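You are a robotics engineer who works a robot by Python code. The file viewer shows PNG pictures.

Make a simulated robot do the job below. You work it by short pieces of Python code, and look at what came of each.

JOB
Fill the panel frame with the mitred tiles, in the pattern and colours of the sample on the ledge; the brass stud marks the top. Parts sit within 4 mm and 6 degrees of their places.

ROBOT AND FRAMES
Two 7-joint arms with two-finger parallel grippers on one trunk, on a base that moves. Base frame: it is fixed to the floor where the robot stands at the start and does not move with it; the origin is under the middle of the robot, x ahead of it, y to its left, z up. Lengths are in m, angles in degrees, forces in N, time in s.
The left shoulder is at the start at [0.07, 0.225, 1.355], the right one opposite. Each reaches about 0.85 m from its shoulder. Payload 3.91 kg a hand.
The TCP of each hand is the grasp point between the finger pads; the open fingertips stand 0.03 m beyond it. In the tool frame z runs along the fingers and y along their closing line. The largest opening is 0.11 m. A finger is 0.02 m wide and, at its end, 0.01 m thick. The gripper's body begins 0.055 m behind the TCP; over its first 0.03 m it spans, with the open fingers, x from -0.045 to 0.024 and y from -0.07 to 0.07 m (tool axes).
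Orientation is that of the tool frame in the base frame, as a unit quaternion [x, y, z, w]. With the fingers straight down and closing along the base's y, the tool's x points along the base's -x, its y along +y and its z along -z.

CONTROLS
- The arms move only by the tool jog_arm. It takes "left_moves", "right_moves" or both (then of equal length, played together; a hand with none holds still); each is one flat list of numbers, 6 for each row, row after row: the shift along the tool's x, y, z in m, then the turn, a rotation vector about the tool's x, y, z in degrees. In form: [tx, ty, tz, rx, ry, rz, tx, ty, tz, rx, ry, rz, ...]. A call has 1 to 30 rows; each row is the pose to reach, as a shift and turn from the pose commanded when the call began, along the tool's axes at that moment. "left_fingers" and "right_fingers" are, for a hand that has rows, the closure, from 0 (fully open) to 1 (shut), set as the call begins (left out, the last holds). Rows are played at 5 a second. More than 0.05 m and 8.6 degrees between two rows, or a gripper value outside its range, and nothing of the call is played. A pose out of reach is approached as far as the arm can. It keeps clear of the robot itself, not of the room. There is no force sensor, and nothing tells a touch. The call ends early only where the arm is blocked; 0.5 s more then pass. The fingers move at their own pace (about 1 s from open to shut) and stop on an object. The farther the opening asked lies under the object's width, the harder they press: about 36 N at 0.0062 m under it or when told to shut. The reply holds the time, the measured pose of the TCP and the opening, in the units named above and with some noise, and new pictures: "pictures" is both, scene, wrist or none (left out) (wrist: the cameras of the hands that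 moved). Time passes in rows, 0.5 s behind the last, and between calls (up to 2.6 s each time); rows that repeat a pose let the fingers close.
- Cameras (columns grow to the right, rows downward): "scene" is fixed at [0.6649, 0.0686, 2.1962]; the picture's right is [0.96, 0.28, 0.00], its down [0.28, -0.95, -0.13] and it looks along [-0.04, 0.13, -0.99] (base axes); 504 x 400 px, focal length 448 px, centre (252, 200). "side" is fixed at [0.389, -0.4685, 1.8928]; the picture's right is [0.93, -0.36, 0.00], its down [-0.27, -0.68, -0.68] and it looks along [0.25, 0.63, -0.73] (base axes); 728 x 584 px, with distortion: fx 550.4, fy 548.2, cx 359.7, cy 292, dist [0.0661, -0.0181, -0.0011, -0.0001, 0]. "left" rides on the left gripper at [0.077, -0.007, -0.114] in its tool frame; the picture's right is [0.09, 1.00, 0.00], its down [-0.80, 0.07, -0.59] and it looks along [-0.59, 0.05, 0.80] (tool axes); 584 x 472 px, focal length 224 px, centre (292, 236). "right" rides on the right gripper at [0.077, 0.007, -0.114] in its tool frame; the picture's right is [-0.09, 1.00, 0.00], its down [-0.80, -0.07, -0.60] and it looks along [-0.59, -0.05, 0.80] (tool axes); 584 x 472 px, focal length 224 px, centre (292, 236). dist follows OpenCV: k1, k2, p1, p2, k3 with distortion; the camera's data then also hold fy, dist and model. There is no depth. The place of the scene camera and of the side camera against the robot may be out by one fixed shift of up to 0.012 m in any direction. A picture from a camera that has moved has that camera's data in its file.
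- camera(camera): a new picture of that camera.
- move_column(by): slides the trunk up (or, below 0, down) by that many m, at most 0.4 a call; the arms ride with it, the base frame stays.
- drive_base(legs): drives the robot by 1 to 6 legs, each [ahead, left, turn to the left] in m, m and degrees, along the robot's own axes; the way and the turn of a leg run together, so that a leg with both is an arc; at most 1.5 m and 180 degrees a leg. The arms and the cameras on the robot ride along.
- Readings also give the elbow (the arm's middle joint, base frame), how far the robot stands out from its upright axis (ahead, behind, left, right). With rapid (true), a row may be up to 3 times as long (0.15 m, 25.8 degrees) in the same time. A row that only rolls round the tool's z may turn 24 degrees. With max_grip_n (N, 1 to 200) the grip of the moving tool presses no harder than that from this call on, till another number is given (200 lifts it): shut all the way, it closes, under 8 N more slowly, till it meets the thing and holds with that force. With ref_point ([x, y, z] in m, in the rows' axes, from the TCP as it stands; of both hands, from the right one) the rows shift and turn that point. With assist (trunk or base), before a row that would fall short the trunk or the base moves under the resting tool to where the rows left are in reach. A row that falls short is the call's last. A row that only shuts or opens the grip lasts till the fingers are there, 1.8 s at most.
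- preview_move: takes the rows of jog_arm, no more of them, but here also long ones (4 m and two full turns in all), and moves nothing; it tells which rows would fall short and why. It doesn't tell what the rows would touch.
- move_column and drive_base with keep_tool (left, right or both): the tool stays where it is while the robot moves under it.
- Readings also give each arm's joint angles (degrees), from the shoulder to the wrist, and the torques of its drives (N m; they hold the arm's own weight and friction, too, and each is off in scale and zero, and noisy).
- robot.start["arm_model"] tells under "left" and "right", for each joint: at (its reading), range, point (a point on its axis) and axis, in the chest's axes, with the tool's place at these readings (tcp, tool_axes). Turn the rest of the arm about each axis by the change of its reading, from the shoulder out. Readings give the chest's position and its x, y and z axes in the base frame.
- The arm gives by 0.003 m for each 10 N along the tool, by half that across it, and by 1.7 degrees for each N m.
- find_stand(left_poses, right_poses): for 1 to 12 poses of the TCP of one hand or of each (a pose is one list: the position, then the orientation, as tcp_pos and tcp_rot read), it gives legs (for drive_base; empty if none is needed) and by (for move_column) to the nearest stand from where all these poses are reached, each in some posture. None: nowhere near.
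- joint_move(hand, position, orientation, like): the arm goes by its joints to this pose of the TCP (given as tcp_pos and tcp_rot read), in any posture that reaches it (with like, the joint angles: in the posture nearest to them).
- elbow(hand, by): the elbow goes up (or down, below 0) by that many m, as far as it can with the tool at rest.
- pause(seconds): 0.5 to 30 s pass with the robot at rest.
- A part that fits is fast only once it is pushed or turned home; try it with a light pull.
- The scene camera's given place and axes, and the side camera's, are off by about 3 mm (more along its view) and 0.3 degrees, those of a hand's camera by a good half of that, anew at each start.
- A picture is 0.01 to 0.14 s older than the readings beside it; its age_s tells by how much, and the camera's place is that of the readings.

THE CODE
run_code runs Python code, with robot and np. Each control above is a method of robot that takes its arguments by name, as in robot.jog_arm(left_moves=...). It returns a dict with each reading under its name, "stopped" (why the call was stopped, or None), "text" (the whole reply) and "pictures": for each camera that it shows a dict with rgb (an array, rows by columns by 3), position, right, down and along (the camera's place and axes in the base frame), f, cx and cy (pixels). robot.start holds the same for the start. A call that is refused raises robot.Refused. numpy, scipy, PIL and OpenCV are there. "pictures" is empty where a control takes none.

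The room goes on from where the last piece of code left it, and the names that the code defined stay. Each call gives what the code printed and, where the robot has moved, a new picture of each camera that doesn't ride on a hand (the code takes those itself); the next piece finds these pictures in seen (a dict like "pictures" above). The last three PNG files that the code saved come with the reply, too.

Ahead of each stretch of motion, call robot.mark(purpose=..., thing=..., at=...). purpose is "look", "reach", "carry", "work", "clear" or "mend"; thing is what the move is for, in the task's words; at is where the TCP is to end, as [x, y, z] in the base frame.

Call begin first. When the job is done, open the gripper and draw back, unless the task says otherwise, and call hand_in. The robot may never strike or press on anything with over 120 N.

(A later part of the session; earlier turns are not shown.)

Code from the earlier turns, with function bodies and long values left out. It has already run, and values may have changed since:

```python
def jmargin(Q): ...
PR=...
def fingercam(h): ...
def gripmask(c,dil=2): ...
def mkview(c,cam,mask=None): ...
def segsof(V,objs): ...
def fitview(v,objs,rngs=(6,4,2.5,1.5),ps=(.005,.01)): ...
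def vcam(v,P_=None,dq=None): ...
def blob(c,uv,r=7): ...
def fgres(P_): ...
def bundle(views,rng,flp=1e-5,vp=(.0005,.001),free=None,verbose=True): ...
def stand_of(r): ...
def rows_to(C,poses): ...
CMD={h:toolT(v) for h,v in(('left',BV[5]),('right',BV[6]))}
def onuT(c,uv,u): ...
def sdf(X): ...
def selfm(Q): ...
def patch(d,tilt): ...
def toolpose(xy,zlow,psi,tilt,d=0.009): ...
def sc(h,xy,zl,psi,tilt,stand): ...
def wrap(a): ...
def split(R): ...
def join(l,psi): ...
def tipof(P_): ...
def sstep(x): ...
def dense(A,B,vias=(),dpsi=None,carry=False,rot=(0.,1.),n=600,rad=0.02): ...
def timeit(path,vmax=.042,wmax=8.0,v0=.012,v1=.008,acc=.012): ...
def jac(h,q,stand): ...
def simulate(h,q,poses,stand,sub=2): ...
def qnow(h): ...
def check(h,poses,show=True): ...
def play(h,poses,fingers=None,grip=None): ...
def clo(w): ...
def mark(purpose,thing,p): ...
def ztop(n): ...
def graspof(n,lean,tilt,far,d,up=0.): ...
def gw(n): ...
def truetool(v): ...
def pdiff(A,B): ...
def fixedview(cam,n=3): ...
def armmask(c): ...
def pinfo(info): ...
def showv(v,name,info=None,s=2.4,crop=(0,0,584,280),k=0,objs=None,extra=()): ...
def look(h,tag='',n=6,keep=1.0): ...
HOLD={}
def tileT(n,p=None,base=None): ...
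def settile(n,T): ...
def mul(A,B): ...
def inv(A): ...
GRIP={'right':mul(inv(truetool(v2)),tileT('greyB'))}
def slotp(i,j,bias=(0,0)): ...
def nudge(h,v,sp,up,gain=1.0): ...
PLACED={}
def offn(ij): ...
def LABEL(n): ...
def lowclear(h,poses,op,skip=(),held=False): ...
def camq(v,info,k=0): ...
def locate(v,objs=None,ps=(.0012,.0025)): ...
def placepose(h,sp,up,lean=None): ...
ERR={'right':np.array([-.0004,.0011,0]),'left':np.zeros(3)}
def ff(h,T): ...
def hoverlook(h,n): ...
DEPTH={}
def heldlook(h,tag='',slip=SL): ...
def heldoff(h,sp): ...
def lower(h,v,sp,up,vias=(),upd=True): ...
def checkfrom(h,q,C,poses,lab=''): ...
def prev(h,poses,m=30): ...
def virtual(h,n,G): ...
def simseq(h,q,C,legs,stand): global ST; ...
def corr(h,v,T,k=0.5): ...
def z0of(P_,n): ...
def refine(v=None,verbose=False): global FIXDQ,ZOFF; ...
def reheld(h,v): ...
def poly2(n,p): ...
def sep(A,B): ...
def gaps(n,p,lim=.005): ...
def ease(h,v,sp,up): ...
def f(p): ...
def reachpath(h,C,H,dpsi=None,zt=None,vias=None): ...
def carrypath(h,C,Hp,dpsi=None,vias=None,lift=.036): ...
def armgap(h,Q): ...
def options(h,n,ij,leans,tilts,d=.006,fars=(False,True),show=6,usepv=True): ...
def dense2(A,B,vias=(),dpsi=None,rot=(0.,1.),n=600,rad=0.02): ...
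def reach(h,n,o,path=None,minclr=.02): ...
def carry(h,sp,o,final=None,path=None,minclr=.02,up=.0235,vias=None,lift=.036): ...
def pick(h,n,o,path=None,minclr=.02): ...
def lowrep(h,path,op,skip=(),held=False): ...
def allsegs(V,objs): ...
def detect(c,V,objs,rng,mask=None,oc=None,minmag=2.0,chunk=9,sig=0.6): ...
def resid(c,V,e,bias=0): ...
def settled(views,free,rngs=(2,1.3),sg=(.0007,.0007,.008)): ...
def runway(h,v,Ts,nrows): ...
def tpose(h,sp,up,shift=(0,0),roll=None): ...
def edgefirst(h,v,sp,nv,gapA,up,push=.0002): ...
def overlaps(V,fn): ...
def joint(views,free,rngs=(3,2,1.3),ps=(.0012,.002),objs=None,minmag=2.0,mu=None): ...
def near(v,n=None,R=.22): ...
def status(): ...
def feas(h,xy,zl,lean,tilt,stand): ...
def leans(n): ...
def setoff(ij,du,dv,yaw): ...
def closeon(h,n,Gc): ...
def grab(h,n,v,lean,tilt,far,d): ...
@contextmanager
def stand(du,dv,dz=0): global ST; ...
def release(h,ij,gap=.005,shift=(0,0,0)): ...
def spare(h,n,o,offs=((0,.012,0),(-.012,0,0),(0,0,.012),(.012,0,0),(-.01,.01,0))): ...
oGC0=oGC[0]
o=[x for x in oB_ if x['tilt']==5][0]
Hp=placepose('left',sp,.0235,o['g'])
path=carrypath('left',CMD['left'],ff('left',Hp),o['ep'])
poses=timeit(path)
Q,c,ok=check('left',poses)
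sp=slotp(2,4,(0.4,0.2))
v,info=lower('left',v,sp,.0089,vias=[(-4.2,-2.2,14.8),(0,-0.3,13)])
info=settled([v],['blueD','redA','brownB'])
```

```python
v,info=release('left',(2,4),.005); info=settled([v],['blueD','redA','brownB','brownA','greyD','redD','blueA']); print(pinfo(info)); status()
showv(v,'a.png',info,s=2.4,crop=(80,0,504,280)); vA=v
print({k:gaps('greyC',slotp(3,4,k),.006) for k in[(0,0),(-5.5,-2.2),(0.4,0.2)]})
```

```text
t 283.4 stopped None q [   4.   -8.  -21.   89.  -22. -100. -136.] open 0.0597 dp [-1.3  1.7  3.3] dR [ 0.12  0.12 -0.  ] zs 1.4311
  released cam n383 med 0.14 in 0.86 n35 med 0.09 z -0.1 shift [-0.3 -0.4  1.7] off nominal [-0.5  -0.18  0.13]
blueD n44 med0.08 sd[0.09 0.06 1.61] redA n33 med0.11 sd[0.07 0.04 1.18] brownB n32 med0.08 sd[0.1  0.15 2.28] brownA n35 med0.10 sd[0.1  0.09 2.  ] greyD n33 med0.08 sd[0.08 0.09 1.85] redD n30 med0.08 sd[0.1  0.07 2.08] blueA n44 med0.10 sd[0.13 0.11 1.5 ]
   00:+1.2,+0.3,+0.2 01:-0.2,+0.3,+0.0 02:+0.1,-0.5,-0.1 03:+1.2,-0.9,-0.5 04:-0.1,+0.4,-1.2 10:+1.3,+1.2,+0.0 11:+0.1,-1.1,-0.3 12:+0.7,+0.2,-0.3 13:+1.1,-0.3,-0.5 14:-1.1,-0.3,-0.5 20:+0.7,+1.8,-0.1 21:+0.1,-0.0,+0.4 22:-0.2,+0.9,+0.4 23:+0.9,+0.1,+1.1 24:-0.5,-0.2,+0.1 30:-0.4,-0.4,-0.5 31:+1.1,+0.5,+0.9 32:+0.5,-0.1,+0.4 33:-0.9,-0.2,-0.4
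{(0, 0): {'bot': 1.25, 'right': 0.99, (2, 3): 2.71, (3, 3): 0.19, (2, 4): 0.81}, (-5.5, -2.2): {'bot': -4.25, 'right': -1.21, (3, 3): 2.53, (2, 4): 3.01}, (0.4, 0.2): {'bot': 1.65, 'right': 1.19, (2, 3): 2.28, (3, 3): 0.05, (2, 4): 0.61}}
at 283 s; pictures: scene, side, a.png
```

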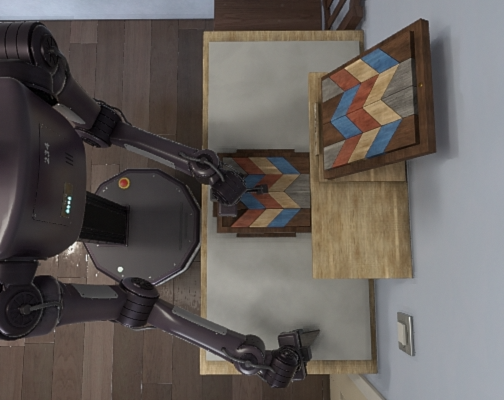

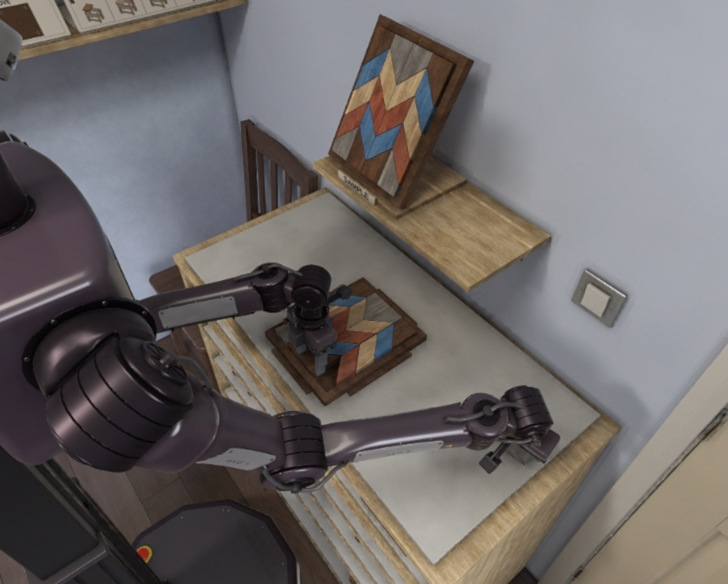

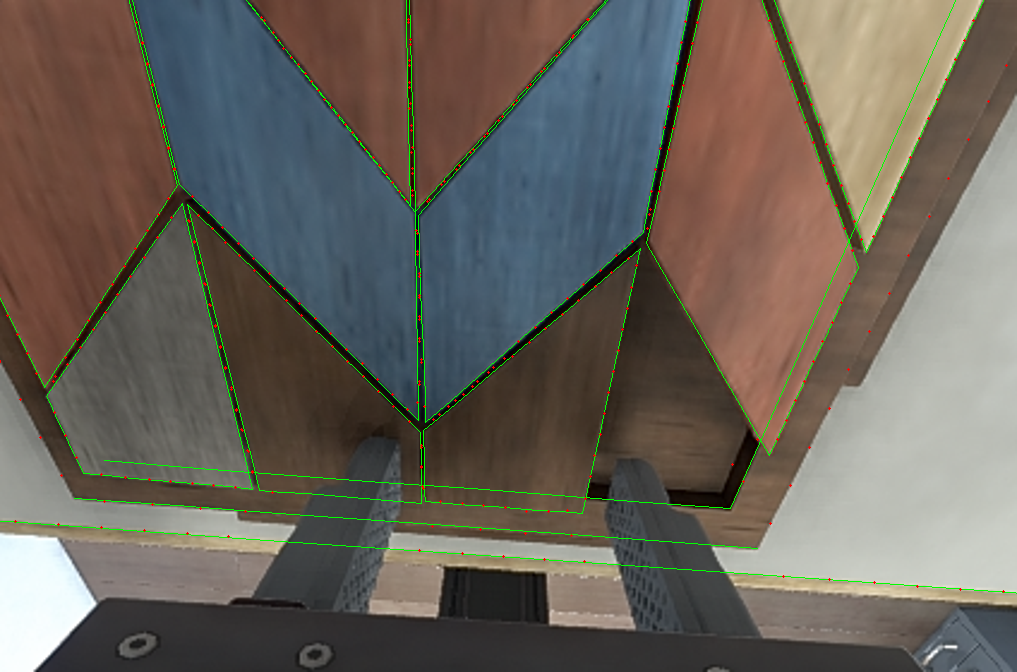

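```python
best=None
for xy,zt,g,t in[((.63,.33),1.02,110,25),((.65,.35),1.02,120,28),((.66,.33),1.01,100,22),((.64,.36),1.03,135,30)]:
    H=toolpose(np.array(xy),zt,np.radians(g),np.radians(t),0.); a=tipof(CMD['left'])
    path=dense(CMD['left'],H,[a+[0,.002,.028]],rot=(.02,0.),rad=.015); poses=timeit(path); Q,c,ok=check('left',poses); gl=lowrep('left',path[40:],.11)
    if ok and c.min()>.04 and best is None: best=(H,poses,Q)
H,poses,Q=best; print(armgap('left',Q)); mark('clear',LABEL('brownA'),H[0]); play('left',poses,0.0)
v,info,good=hoverlook('right','greyC'); print(good); showv(v,'a.png',info,s=1.6)
```

```text
left 18 rows; sim end [  14.  -14.   35.  104.   14. -113. -114.] err 0.0003 clr min 101 end 130 jm 2 self 72 | every row is in reach
  low gap 23.5 mm to redA at 0%
left 20 rows; sim end [  18.  -14.   40.  101.   17. -109. -112.] err 0.0002 clr min 99 end 138 jm 3 self 69 | every row is in reach
  low gap 24.9 mm to brownB at 0%
left 17 rows; sim end [  18.  -10.   32.   94.   10. -112. -117.] err 0.0003 clr min 92 end 99 jm 3 self 74 | every row is in reach
  low gap 23.6 mm to redA at 0%
left 22 rows; sim end [  15.  -17.   41.  107.   26. -106. -108.] err 0.0002 clr min 101 end 158 jm 2 self 66 | every row is in reach
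  low gap 25.6 mm to brownB at 0%
0.19253985143652008
  t 287.7 stopped None q [  11.   -6.   25.  102.   36. -115. -126.] open 0.11 dp [0.9 0.5 3.2] dR [ 0.14  0.22 -0.22] zs 1.4327
  hover cam n43 med 0.08 in 0.74 cam n43 med 0.10 in 0.74 greyC n31 med 0.17 moved [-0.2 -0.1  3.9] true-cmd (array([-1.94,  0.72, -1.27]), array([0.03, 0.24, 0.09]))
True
at 288 s; pictures: scene, side, a.png
```

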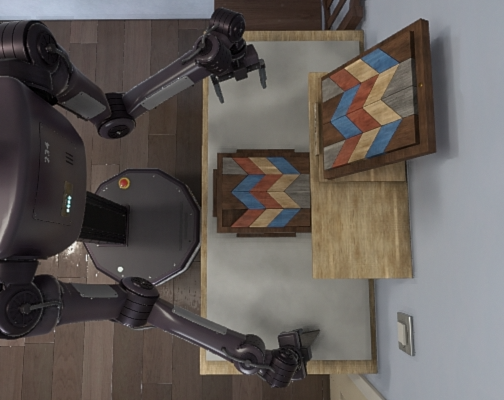

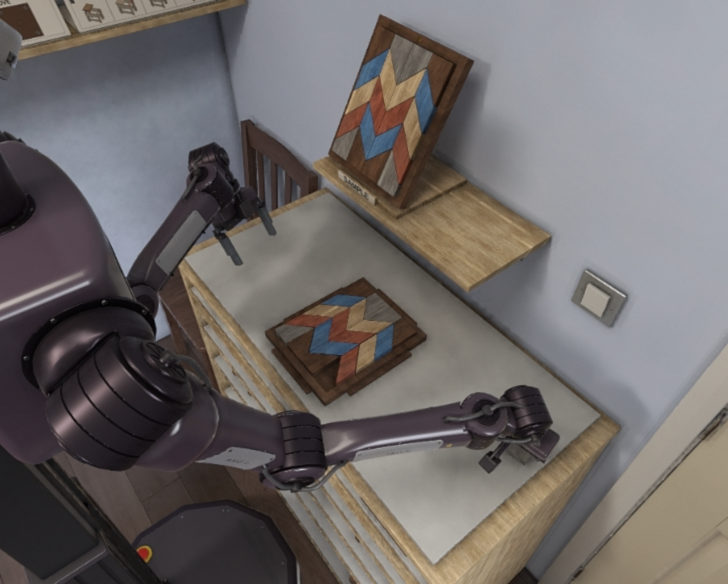

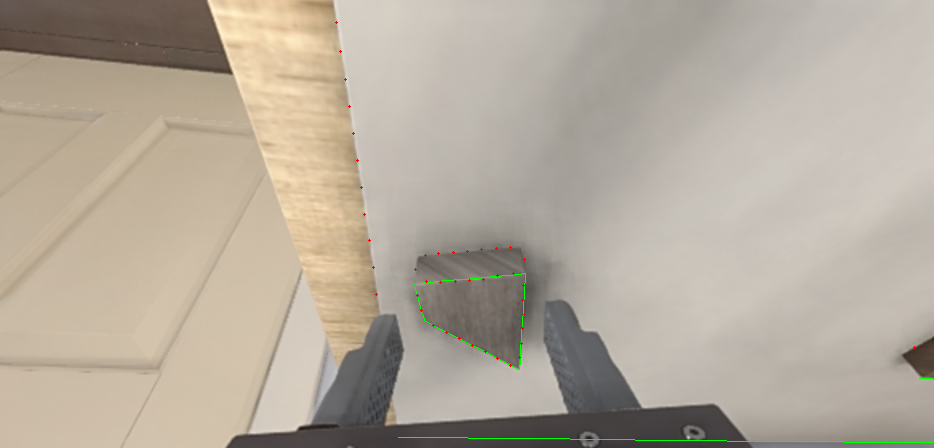

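```python
o=oGC0; v,info=grab('right','greyC',v,o['lean'],o['tilt'],o['far'],o['d'])
h='right'; n='greyC'; PR[n][3:]=0; Hk=HOLD.pop(h)
v=look(h,'closed '+n,keep=0); info=locate(v); info=joint([v],{n:(.001,.001,.01)},rngs=(2.5,1.2),ps=(.002,.003)); A=truetool(v); HOLD[h]=Hk
low=min((A[0]+A[1]@[x,0,.0298])[2] for x in(-.0097,.0097)); G2=mul(inv(A),tileT(n)); print(camq(v,info),pinfo(info),'in tool',np.round(G2[0]*1000,1),'depth %.1f'%((ztop(n)-low)*1000),pdiff(A,CMD[h]))
showv(v,'a.png',info,s=4,crop=(200,130,400,280))
```

```text
t 288.4 stopped None q [ 27.   1.  28.  60.  -2. -69. -37.] open 0.0646 dp [-0.8  1.5 -1.4] dR [-0.04  0.46  0.16] zs 1.4327
  at cam n46 med 0.14 in 0.70 n34 med 0.17 moved [-0.  -0.1  2.9] true-G (array([-1.11, -0.76,  0.69]), array([-0.02,  0.04,  0.08]))
  t 290.2 stopped None q [ 27.   1.  28.  61.  -2. -69. -37.] open 0.0486 dp [-1.5  2.7  0.1] dR [0.08 0.2  0.09] zs 1.4327
  closed greyC n27 med0.11 sd[0.14 0.11 2.75 0.13 2.73 2.41] in tool [ 7.3  0.  35.7] depth 4.8
cam n39 med 0.10 in 0.77 greyC n27 med0.16 sd[0.9  0.16 3.02] in tool [ 7.3 -0.  35.6] depth 5.0 (array([-1.17,  1.12, -0.73]), array([0.05, 0.13, 0.16]))
at 290 s; pictures: scene, side, a.png
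```

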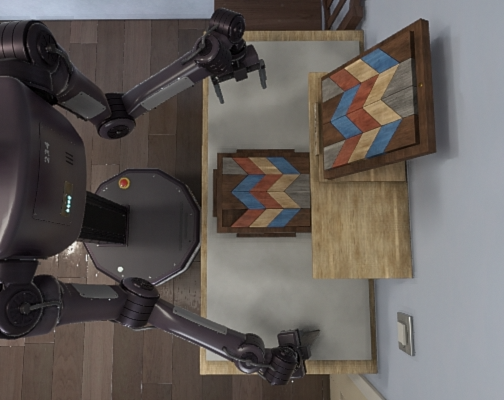

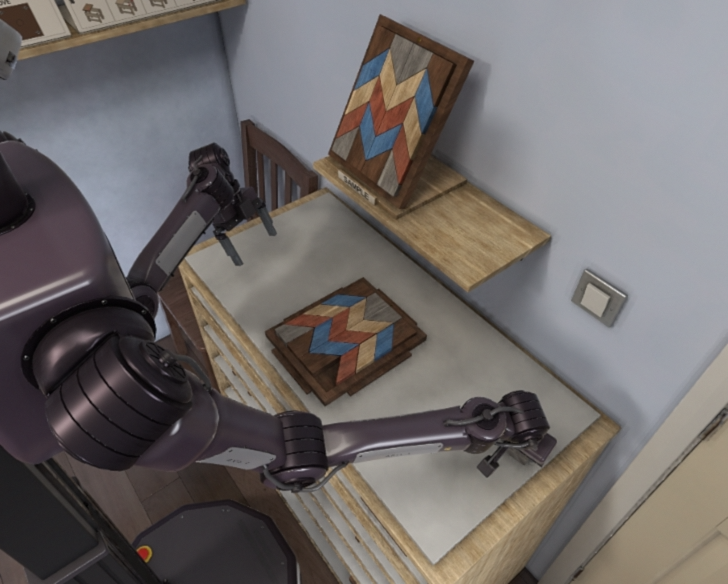

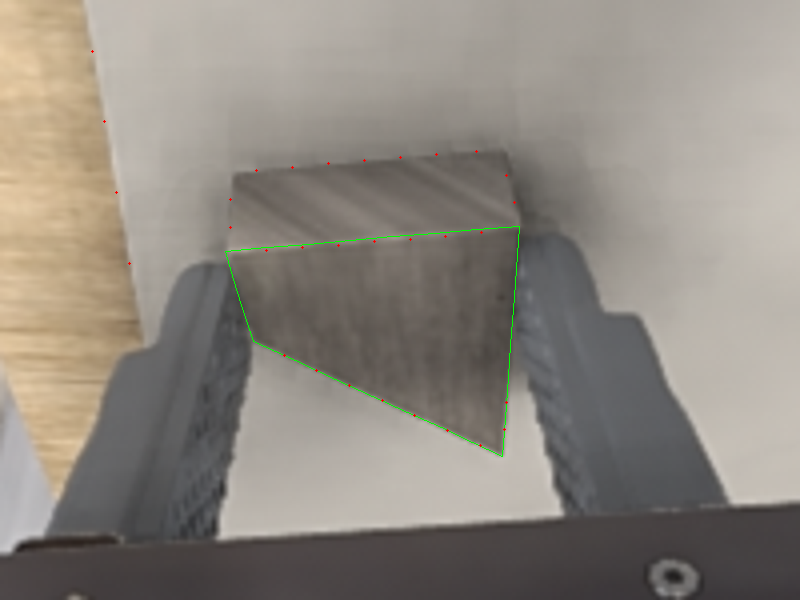

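```python
GRIP[h]=G2; DEPTH[h]=ztop(n)-low; ERR['right']=np.array([-.0003,.0022,-.0004])
sp=slotp(3,4,(-5.5,-2.0)); v,info=carry('right',sp,o,final=slotp(3,4))
info=settled([v],['redA','brownA','blueD']); print(pinfo(info)); status(); reheld('right',v); print(heldoff('right',sp),gaps('greyC',PR['greyC'],.006))
showv(v,'a.png',info,s=3,crop=(130,60,470,280))
```

```text
right 14 rows; sim end [  3.  12. -54. 104.  48. -81.   6.] err 0.0002 clr min 97 end 119 jm 15 self 12 | every row is in reach
  low gap 4.4 mm to redA at 100%
  arm gap 0.148 every row is in reach
  t 294.0 stopped None q [  2.  12. -53. 104.  46. -80.   8.] open 0.0486 dp [-1.6  1.5 -1.2] dR [-0.08 -0.14  0.17] zs 1.4326
  held cam n184 med 0.20 in 0.78 | n27 med 0.19 slip [-0.1 -0.   0.9  0.1  1.4  5.2] true-cmd [-0.65  0.41 -1.96]
  off [-0.42 -1.72  0.3  22.01  0.15  0.26] {'bot': -4.8, 'right': -2.79, (3, 3): 1.74}
redA n7 med0.34 sd[0.58 0.25 7.15] brownA n11 med0.16 sd[0.23 0.22 7.31] blueD n5 med0.05 sd[0.5  0.31 5.55]
   00:+1.2,+0.3,+0.2 01:-0.2,+0.3,+0.0 02:+0.1,-0.5,-0.1 03:+1.2,-0.9,-0.5 04:-0.1,+0.4,-1.2 10:+1.3,+1.2,+0.0 11:+0.1,-1.1,-0.3 12:+0.7,+0.2,-0.3 13:+1.1,-0.3,-0.5 14:-1.1,-0.3,-0.5 20:+0.7,+1.8,-0.1 21:+0.1,-0.0,+0.4 22:-0.2,+0.9,+0.4 23:+0.8,+0.1,+1.1 24:-0.6,+0.1,+0.1 30:-0.4,-0.4,-0.5 31:+1.1,+0.5,+0.9 32:+0.5,-0.1,+0.4 33:-1.8,+0.2,-0.2
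[-0.39 -1.58  0.3  21.96  0.14  0.27] {'bot': -4.77, 'right': -2.65, (3, 3): 1.04, (2, 4): 4.58}
at 294 s; pictures: scene, side, a.png
```

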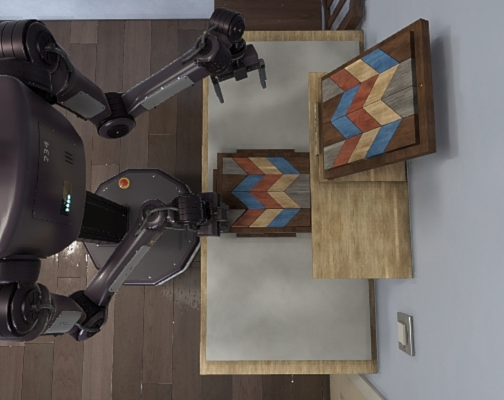

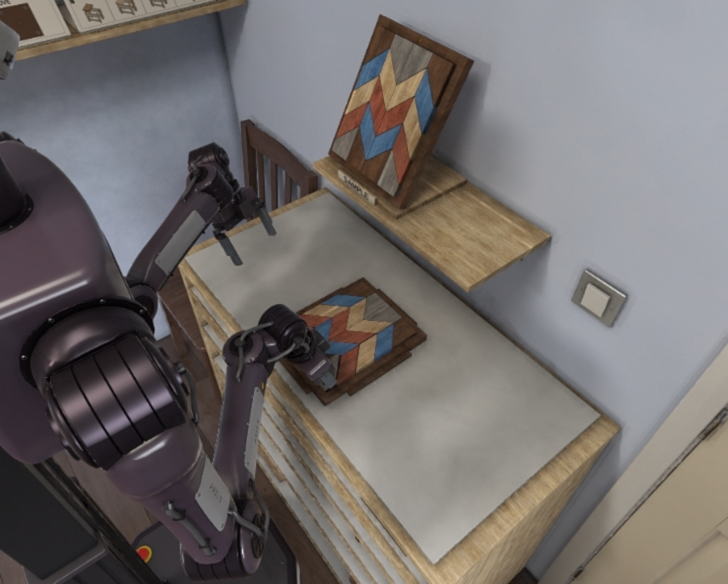

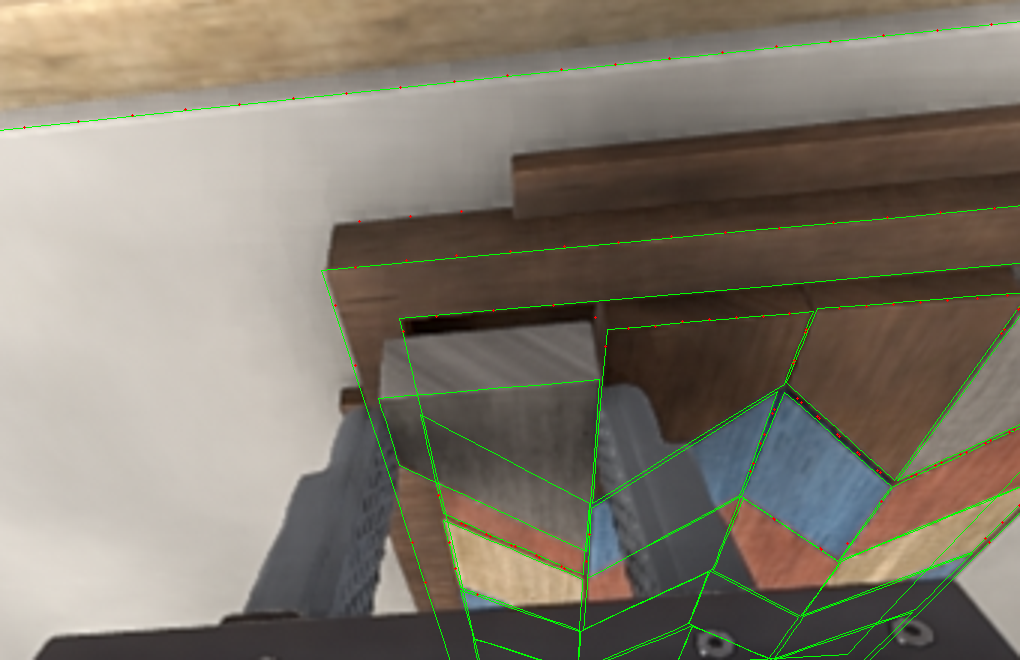

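```python
setoff((3,3),-0.9,-0.2,-0.4); ERR['right']=np.array([-.0008,.0012,-.0012])
sp=slotp(3,4,(0.6,0.35)); v,info=lower('right',v,sp,.0079,vias=[(-7.2,-2.7,19.5),(-6.8,-2.5,14.8),(0,0,12.8)]); print(gaps('greyC',PR['greyC'],.006))
showv(v,'a.png',info,s=3,crop=(130,60,470,280))
```

```text
t 295.3 stopped None q [  2.  10. -51. 101.  44. -78.   7.] open 0.0486 dp [-0.4  1.2 -1. ] dR [-0.05  0.39 -0.03] zs 1.4326
  held cam n174 med 0.26 in 0.68 | n27 med 0.20 slip [ 0.2 -0.  -0.   0.1  1.3  1.6] true-cmd [-0.1   0.93 -1.42]
  off [ 0.42 -0.15 -0.4   8.52 -0.16  0.73]
{'bot': 2.1, 'right': 1.11, (2, 3): 2.01, (3, 3): -0.39, (2, 4): 0.89}
at 295 s; pictures: scene, side, a.png
```

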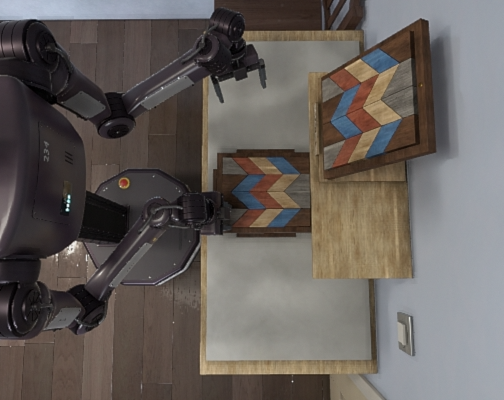

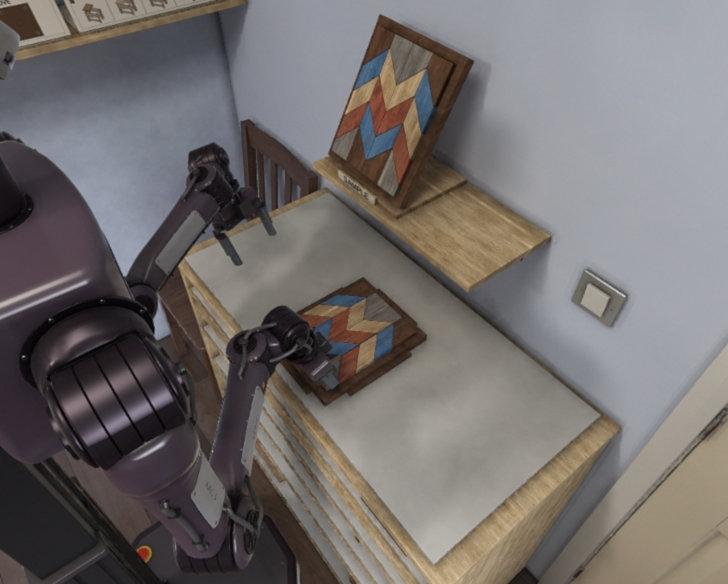

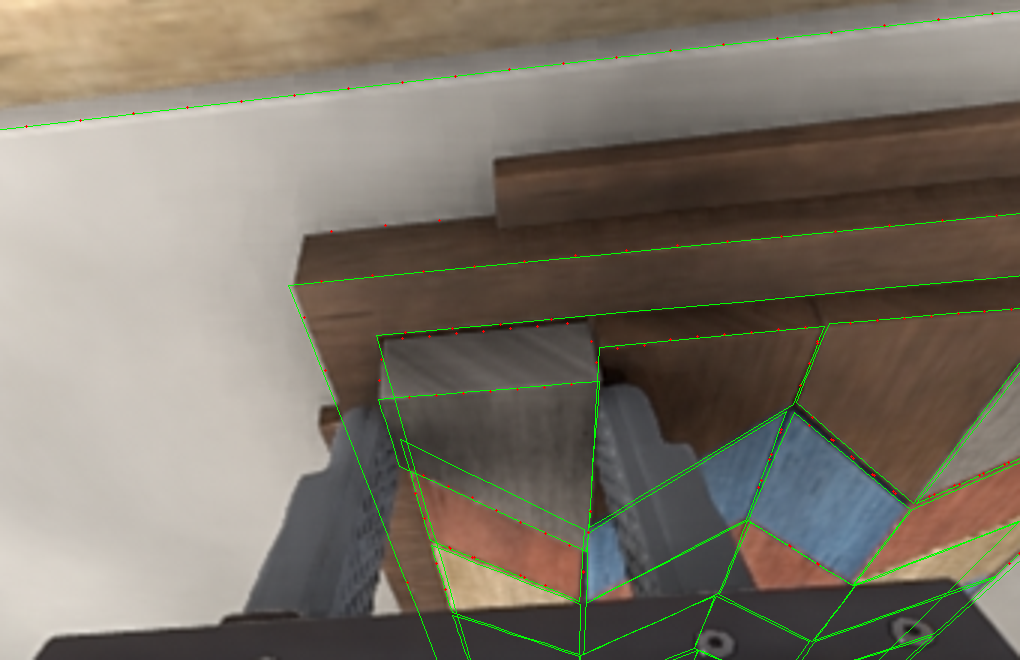

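```python
setoff((3,3),-0.4,-0.4,-0.4)
v,info=release('right',(3,4),.005); info=settled([v],['greyC','brownA','redA','brownB']); print(pinfo(info)); status(); vC=v
showv(v,'a.png',info,s=3,crop=(130,60,470,280))
```

```text
t 296.7 stopped None q [  2.  10. -52. 101.  45. -78.   8.] open 0.0542 dp [-0.2  1.  -0.6] dR [-0.21  0.06 -0.04] zs 1.4326
  released cam n212 med 0.23 in 0.69 n24 med 0.14 z -0.1 shift [-1.  -0.1 -2.9] off nominal [-0.01  0.07 -0.57]
greyC n24 med0.17 sd[0.13 0.15 5.15] brownA n16 med0.12 sd[0.16 0.18 6.19] redA n16 med0.32 sd[0.46 0.22 5.62] brownB n20 med0.10 sd[0.11 0.17 5.07]
   00:+1.2,+0.3,+0.2 01:-0.2,+0.3,+0.0 02:+0.1,-0.5,-0.1 03:+1.2,-0.9,-0.5 04:-0.1,+0.4,-1.2 10:+1.3,+1.2,+0.0 11:+0.1,-1.1,-0.3 12:+0.7,+0.2,-0.3 13:+1.1,-0.3,-0.5 14:-0.8,-1.3,-0.3 20:+0.7,+1.8,-0.1 21:+0.1,-0.0,+0.4 22:-0.2,+0.9,+0.4 23:+0.8,+0.1,+1.1 24:-0.8,-0.3,+0.1 30:-0.4,-0.4,-0.5 31:+1.1,+0.5,+0.9 32:+0.5,-0.1,+0.4 33:+0.1,-0.6,-0.4 34:-0.1,-0.2,-0.5
at 297 s; pictures: scene, side, a.png
```

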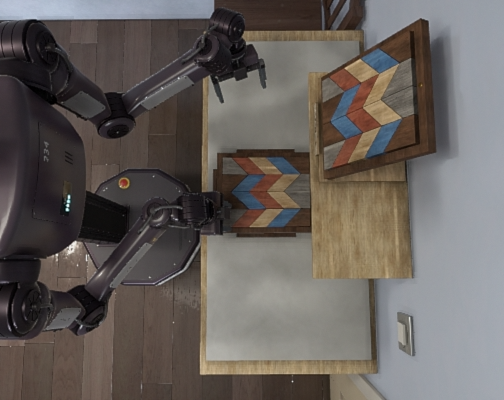

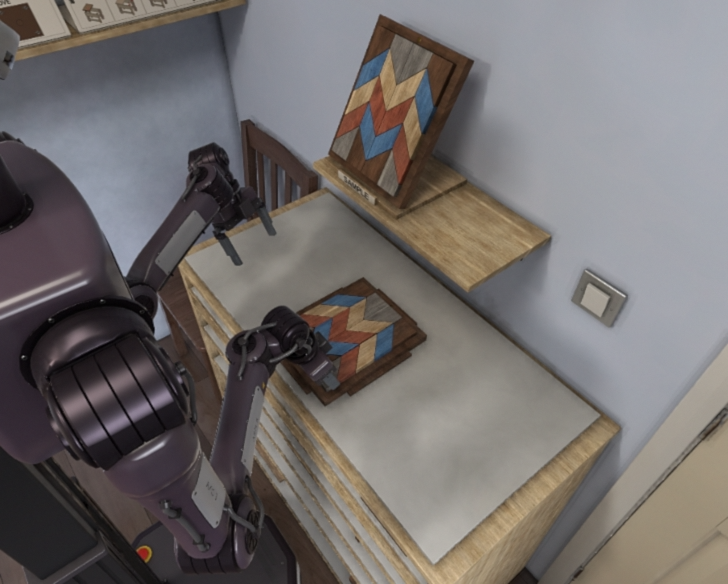

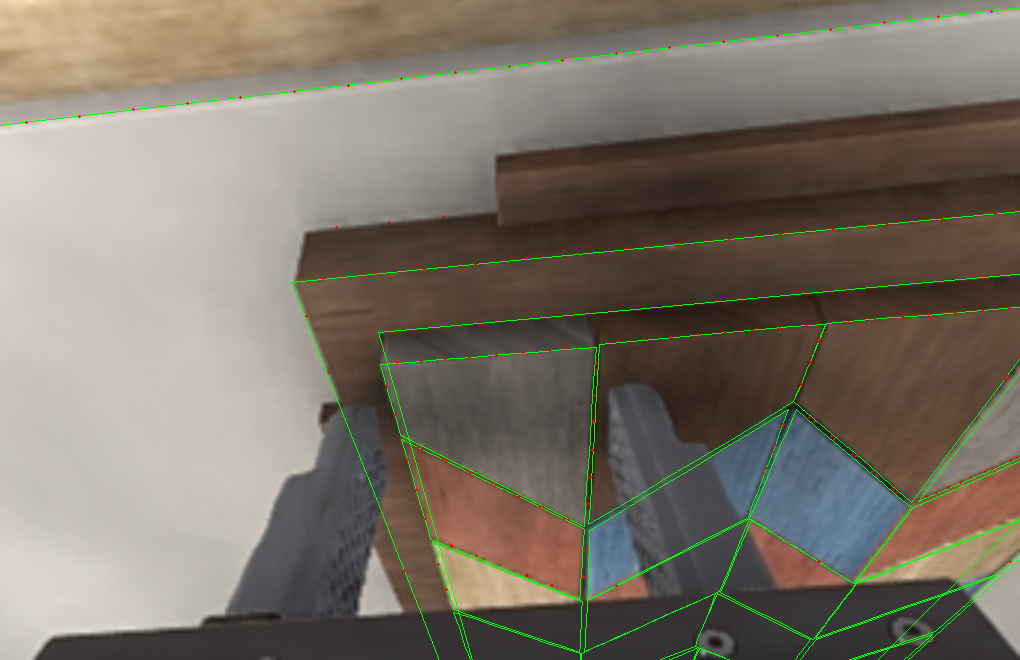

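```python
best=None
for xy,zt,g,t in[((.66,-.15),1.02,235,22),((.66,-.16),1.02,220,25),((.65,-.17),1.02,205,25),((.66,-.2),1.02,190,25)]:
    H=toolpose(np.array(xy),zt,np.radians(g),np.radians(t),0.); a=tipof(CMD['right'])
    path=dense(CMD['right'],H,[a+[0,-.002,.028]],rot=(.02,0.),rad=.015); poses=timeit(path); Q,c,ok=check('right',poses); gl=lowrep('right',path[40:],.11)
    if ok and c.min()>.04 and jmargin(Q).min()>3 and best is None: best=(H,poses,Q)
H,poses,Q=best; print(armgap('right',Q)); mark('clear',LABEL('greyC'),H[0]); play('right',poses,0.0)
vF=look('right','final',keep=0); info=locate(vF); print(camq(vF,info)); showv(vF,'a.png',info,s=2.2,crop=(0,0,584,300))
vG=look('left','final',keep=0); info=locate(vG); print(camq(vG,info)); showv(vG,'b.png',info,s=2.2,crop=(0,0,584,300))
```

```text
right 11 rows; sim end [  4. -20.  13. 107.  -0. -98. -69.] err 0.0001 clr min 97 end 97 jm 2 self 5 | every row is in reach
  low gap 16.0 mm to brownA at 0%
right 10 rows; sim end [ -0. -21.  12. 111.   6. -92. -62.] err 0.0000 clr min 113 end 113 jm 2 self 6 | every row is in reach
  low gap 16.7 mm to brownA at 0%
right 9 rows; sim end [ -6. -16.   6. 115.   9. -87. -45.] err 0.0001 clr min 115 end 125 jm 7 self 6 | every row is in reach
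  low gap 17.2 mm to brownA at 0%
right 10 rows; sim end [ -5.  -8.   2. 114.  17. -84. -33.] err 0.0002 clr min 115 end 120 jm 14 self 9 | every row is in reach
  low gap 19.3 mm to brownA at 0%
0.14800130719087845
  t 301.5 stopped None q [ 24.  49. -36. 110. -68. -40.  89.] open 0.11 dp [-2.1  3.4 -1.3] dR [-0.01  0.27  0.  ] zs 1.4319
cam n210 med 0.28 in 0.64
cam n144 med 0.22 in 0.71
at 302 s; pictures: scene, side, a.png, b.png
```

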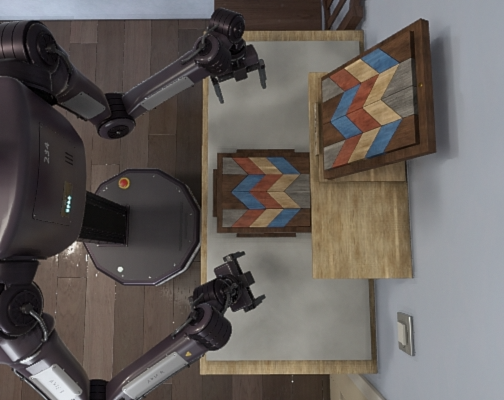

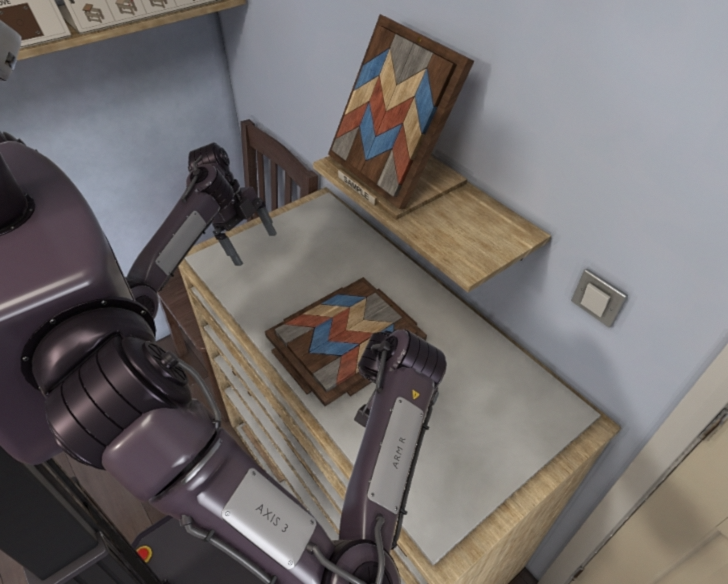

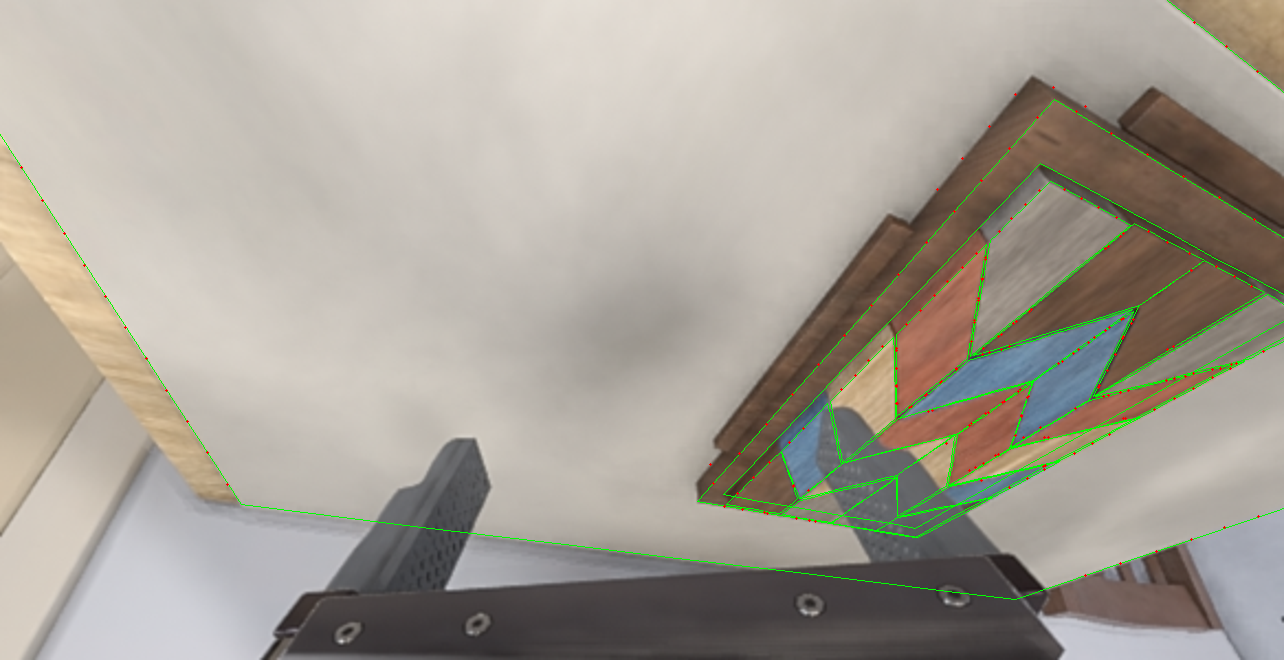

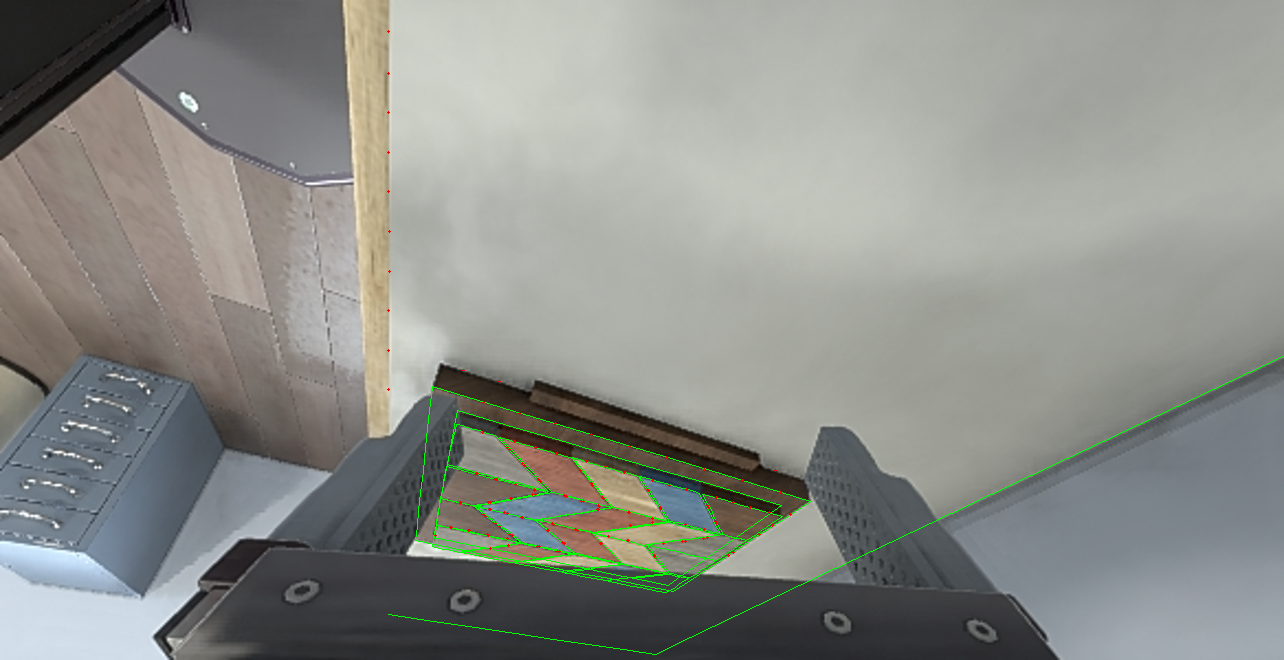

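```python
import cv2
from PIL import Image
names=list(PLACED.values())
info=joint([vF,vG],{m:(.001,.001,.012) for m in names},rngs=(2,1.3),ps=(.0012,.0025)); status()
offs_=np.array([offn(ij) for ij in sorted(PLACED)]); print('max shift %.1f mm, max turn %.1f deg'%(np.hypot(offs_[:,0],offs_[:,1]).max(),np.abs(offs_[:,2]).max()))
ims=[np.mean([robot.camera(camera=c)['pictures'][c]['rgb'].astype(float) for _ in range(6)],0).astype(np.uint8) for c in('scene','side')]
sc=ims[0]
# sample: corners of its tile field in the scene picture (top-left, top-right, bottom-right, bottom-left)
def warp(im,q,W=400,H=500,m=60):
    M=cv2.getPerspectiveTransform(np.float32(q),np.float32([[m,m],[W+m,m],[W+m,H+m],[m,H+m]])); return cv2.warpPerspective(im,M,(W+2*m,H+2*m),flags=cv2.INTER_CUBIC)
A_=warp(sc,[(409,30),(415,143),(324,169),(323,82)])
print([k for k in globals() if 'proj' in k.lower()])
Image.fromarray(A_).save('a.png')
Image.fromarray(sc[140:250,200:330]).resize((1040,880),Image.BICUBIC).rotate(90,expand=True).save('b.png')
```

```text
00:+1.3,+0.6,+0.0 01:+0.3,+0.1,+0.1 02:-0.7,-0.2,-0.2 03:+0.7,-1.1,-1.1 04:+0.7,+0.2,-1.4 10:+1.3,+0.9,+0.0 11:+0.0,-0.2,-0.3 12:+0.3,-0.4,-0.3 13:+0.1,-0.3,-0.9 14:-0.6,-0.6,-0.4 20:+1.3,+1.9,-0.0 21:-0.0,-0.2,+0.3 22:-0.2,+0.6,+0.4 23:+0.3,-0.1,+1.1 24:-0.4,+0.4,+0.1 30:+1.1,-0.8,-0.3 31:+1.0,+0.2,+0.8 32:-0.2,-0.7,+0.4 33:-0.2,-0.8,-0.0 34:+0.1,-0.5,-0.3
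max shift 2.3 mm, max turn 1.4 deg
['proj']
at 302 s; pictures: a.png, b.png
```

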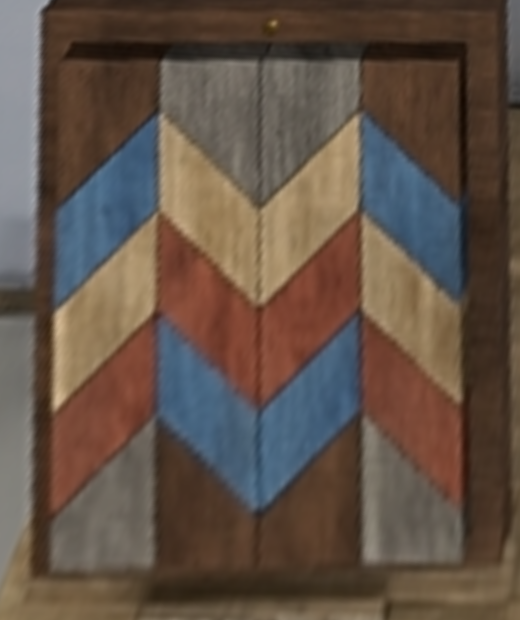

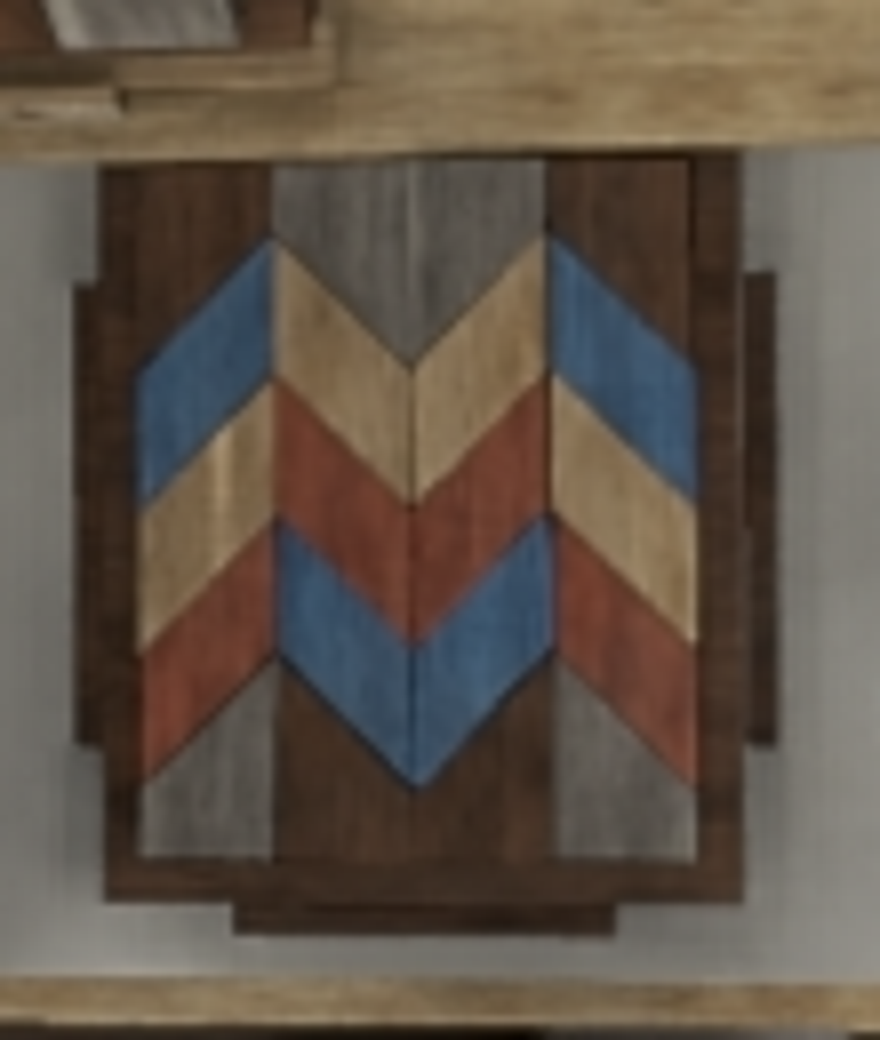

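Request:
hand_in()

```text
Handed in.
```

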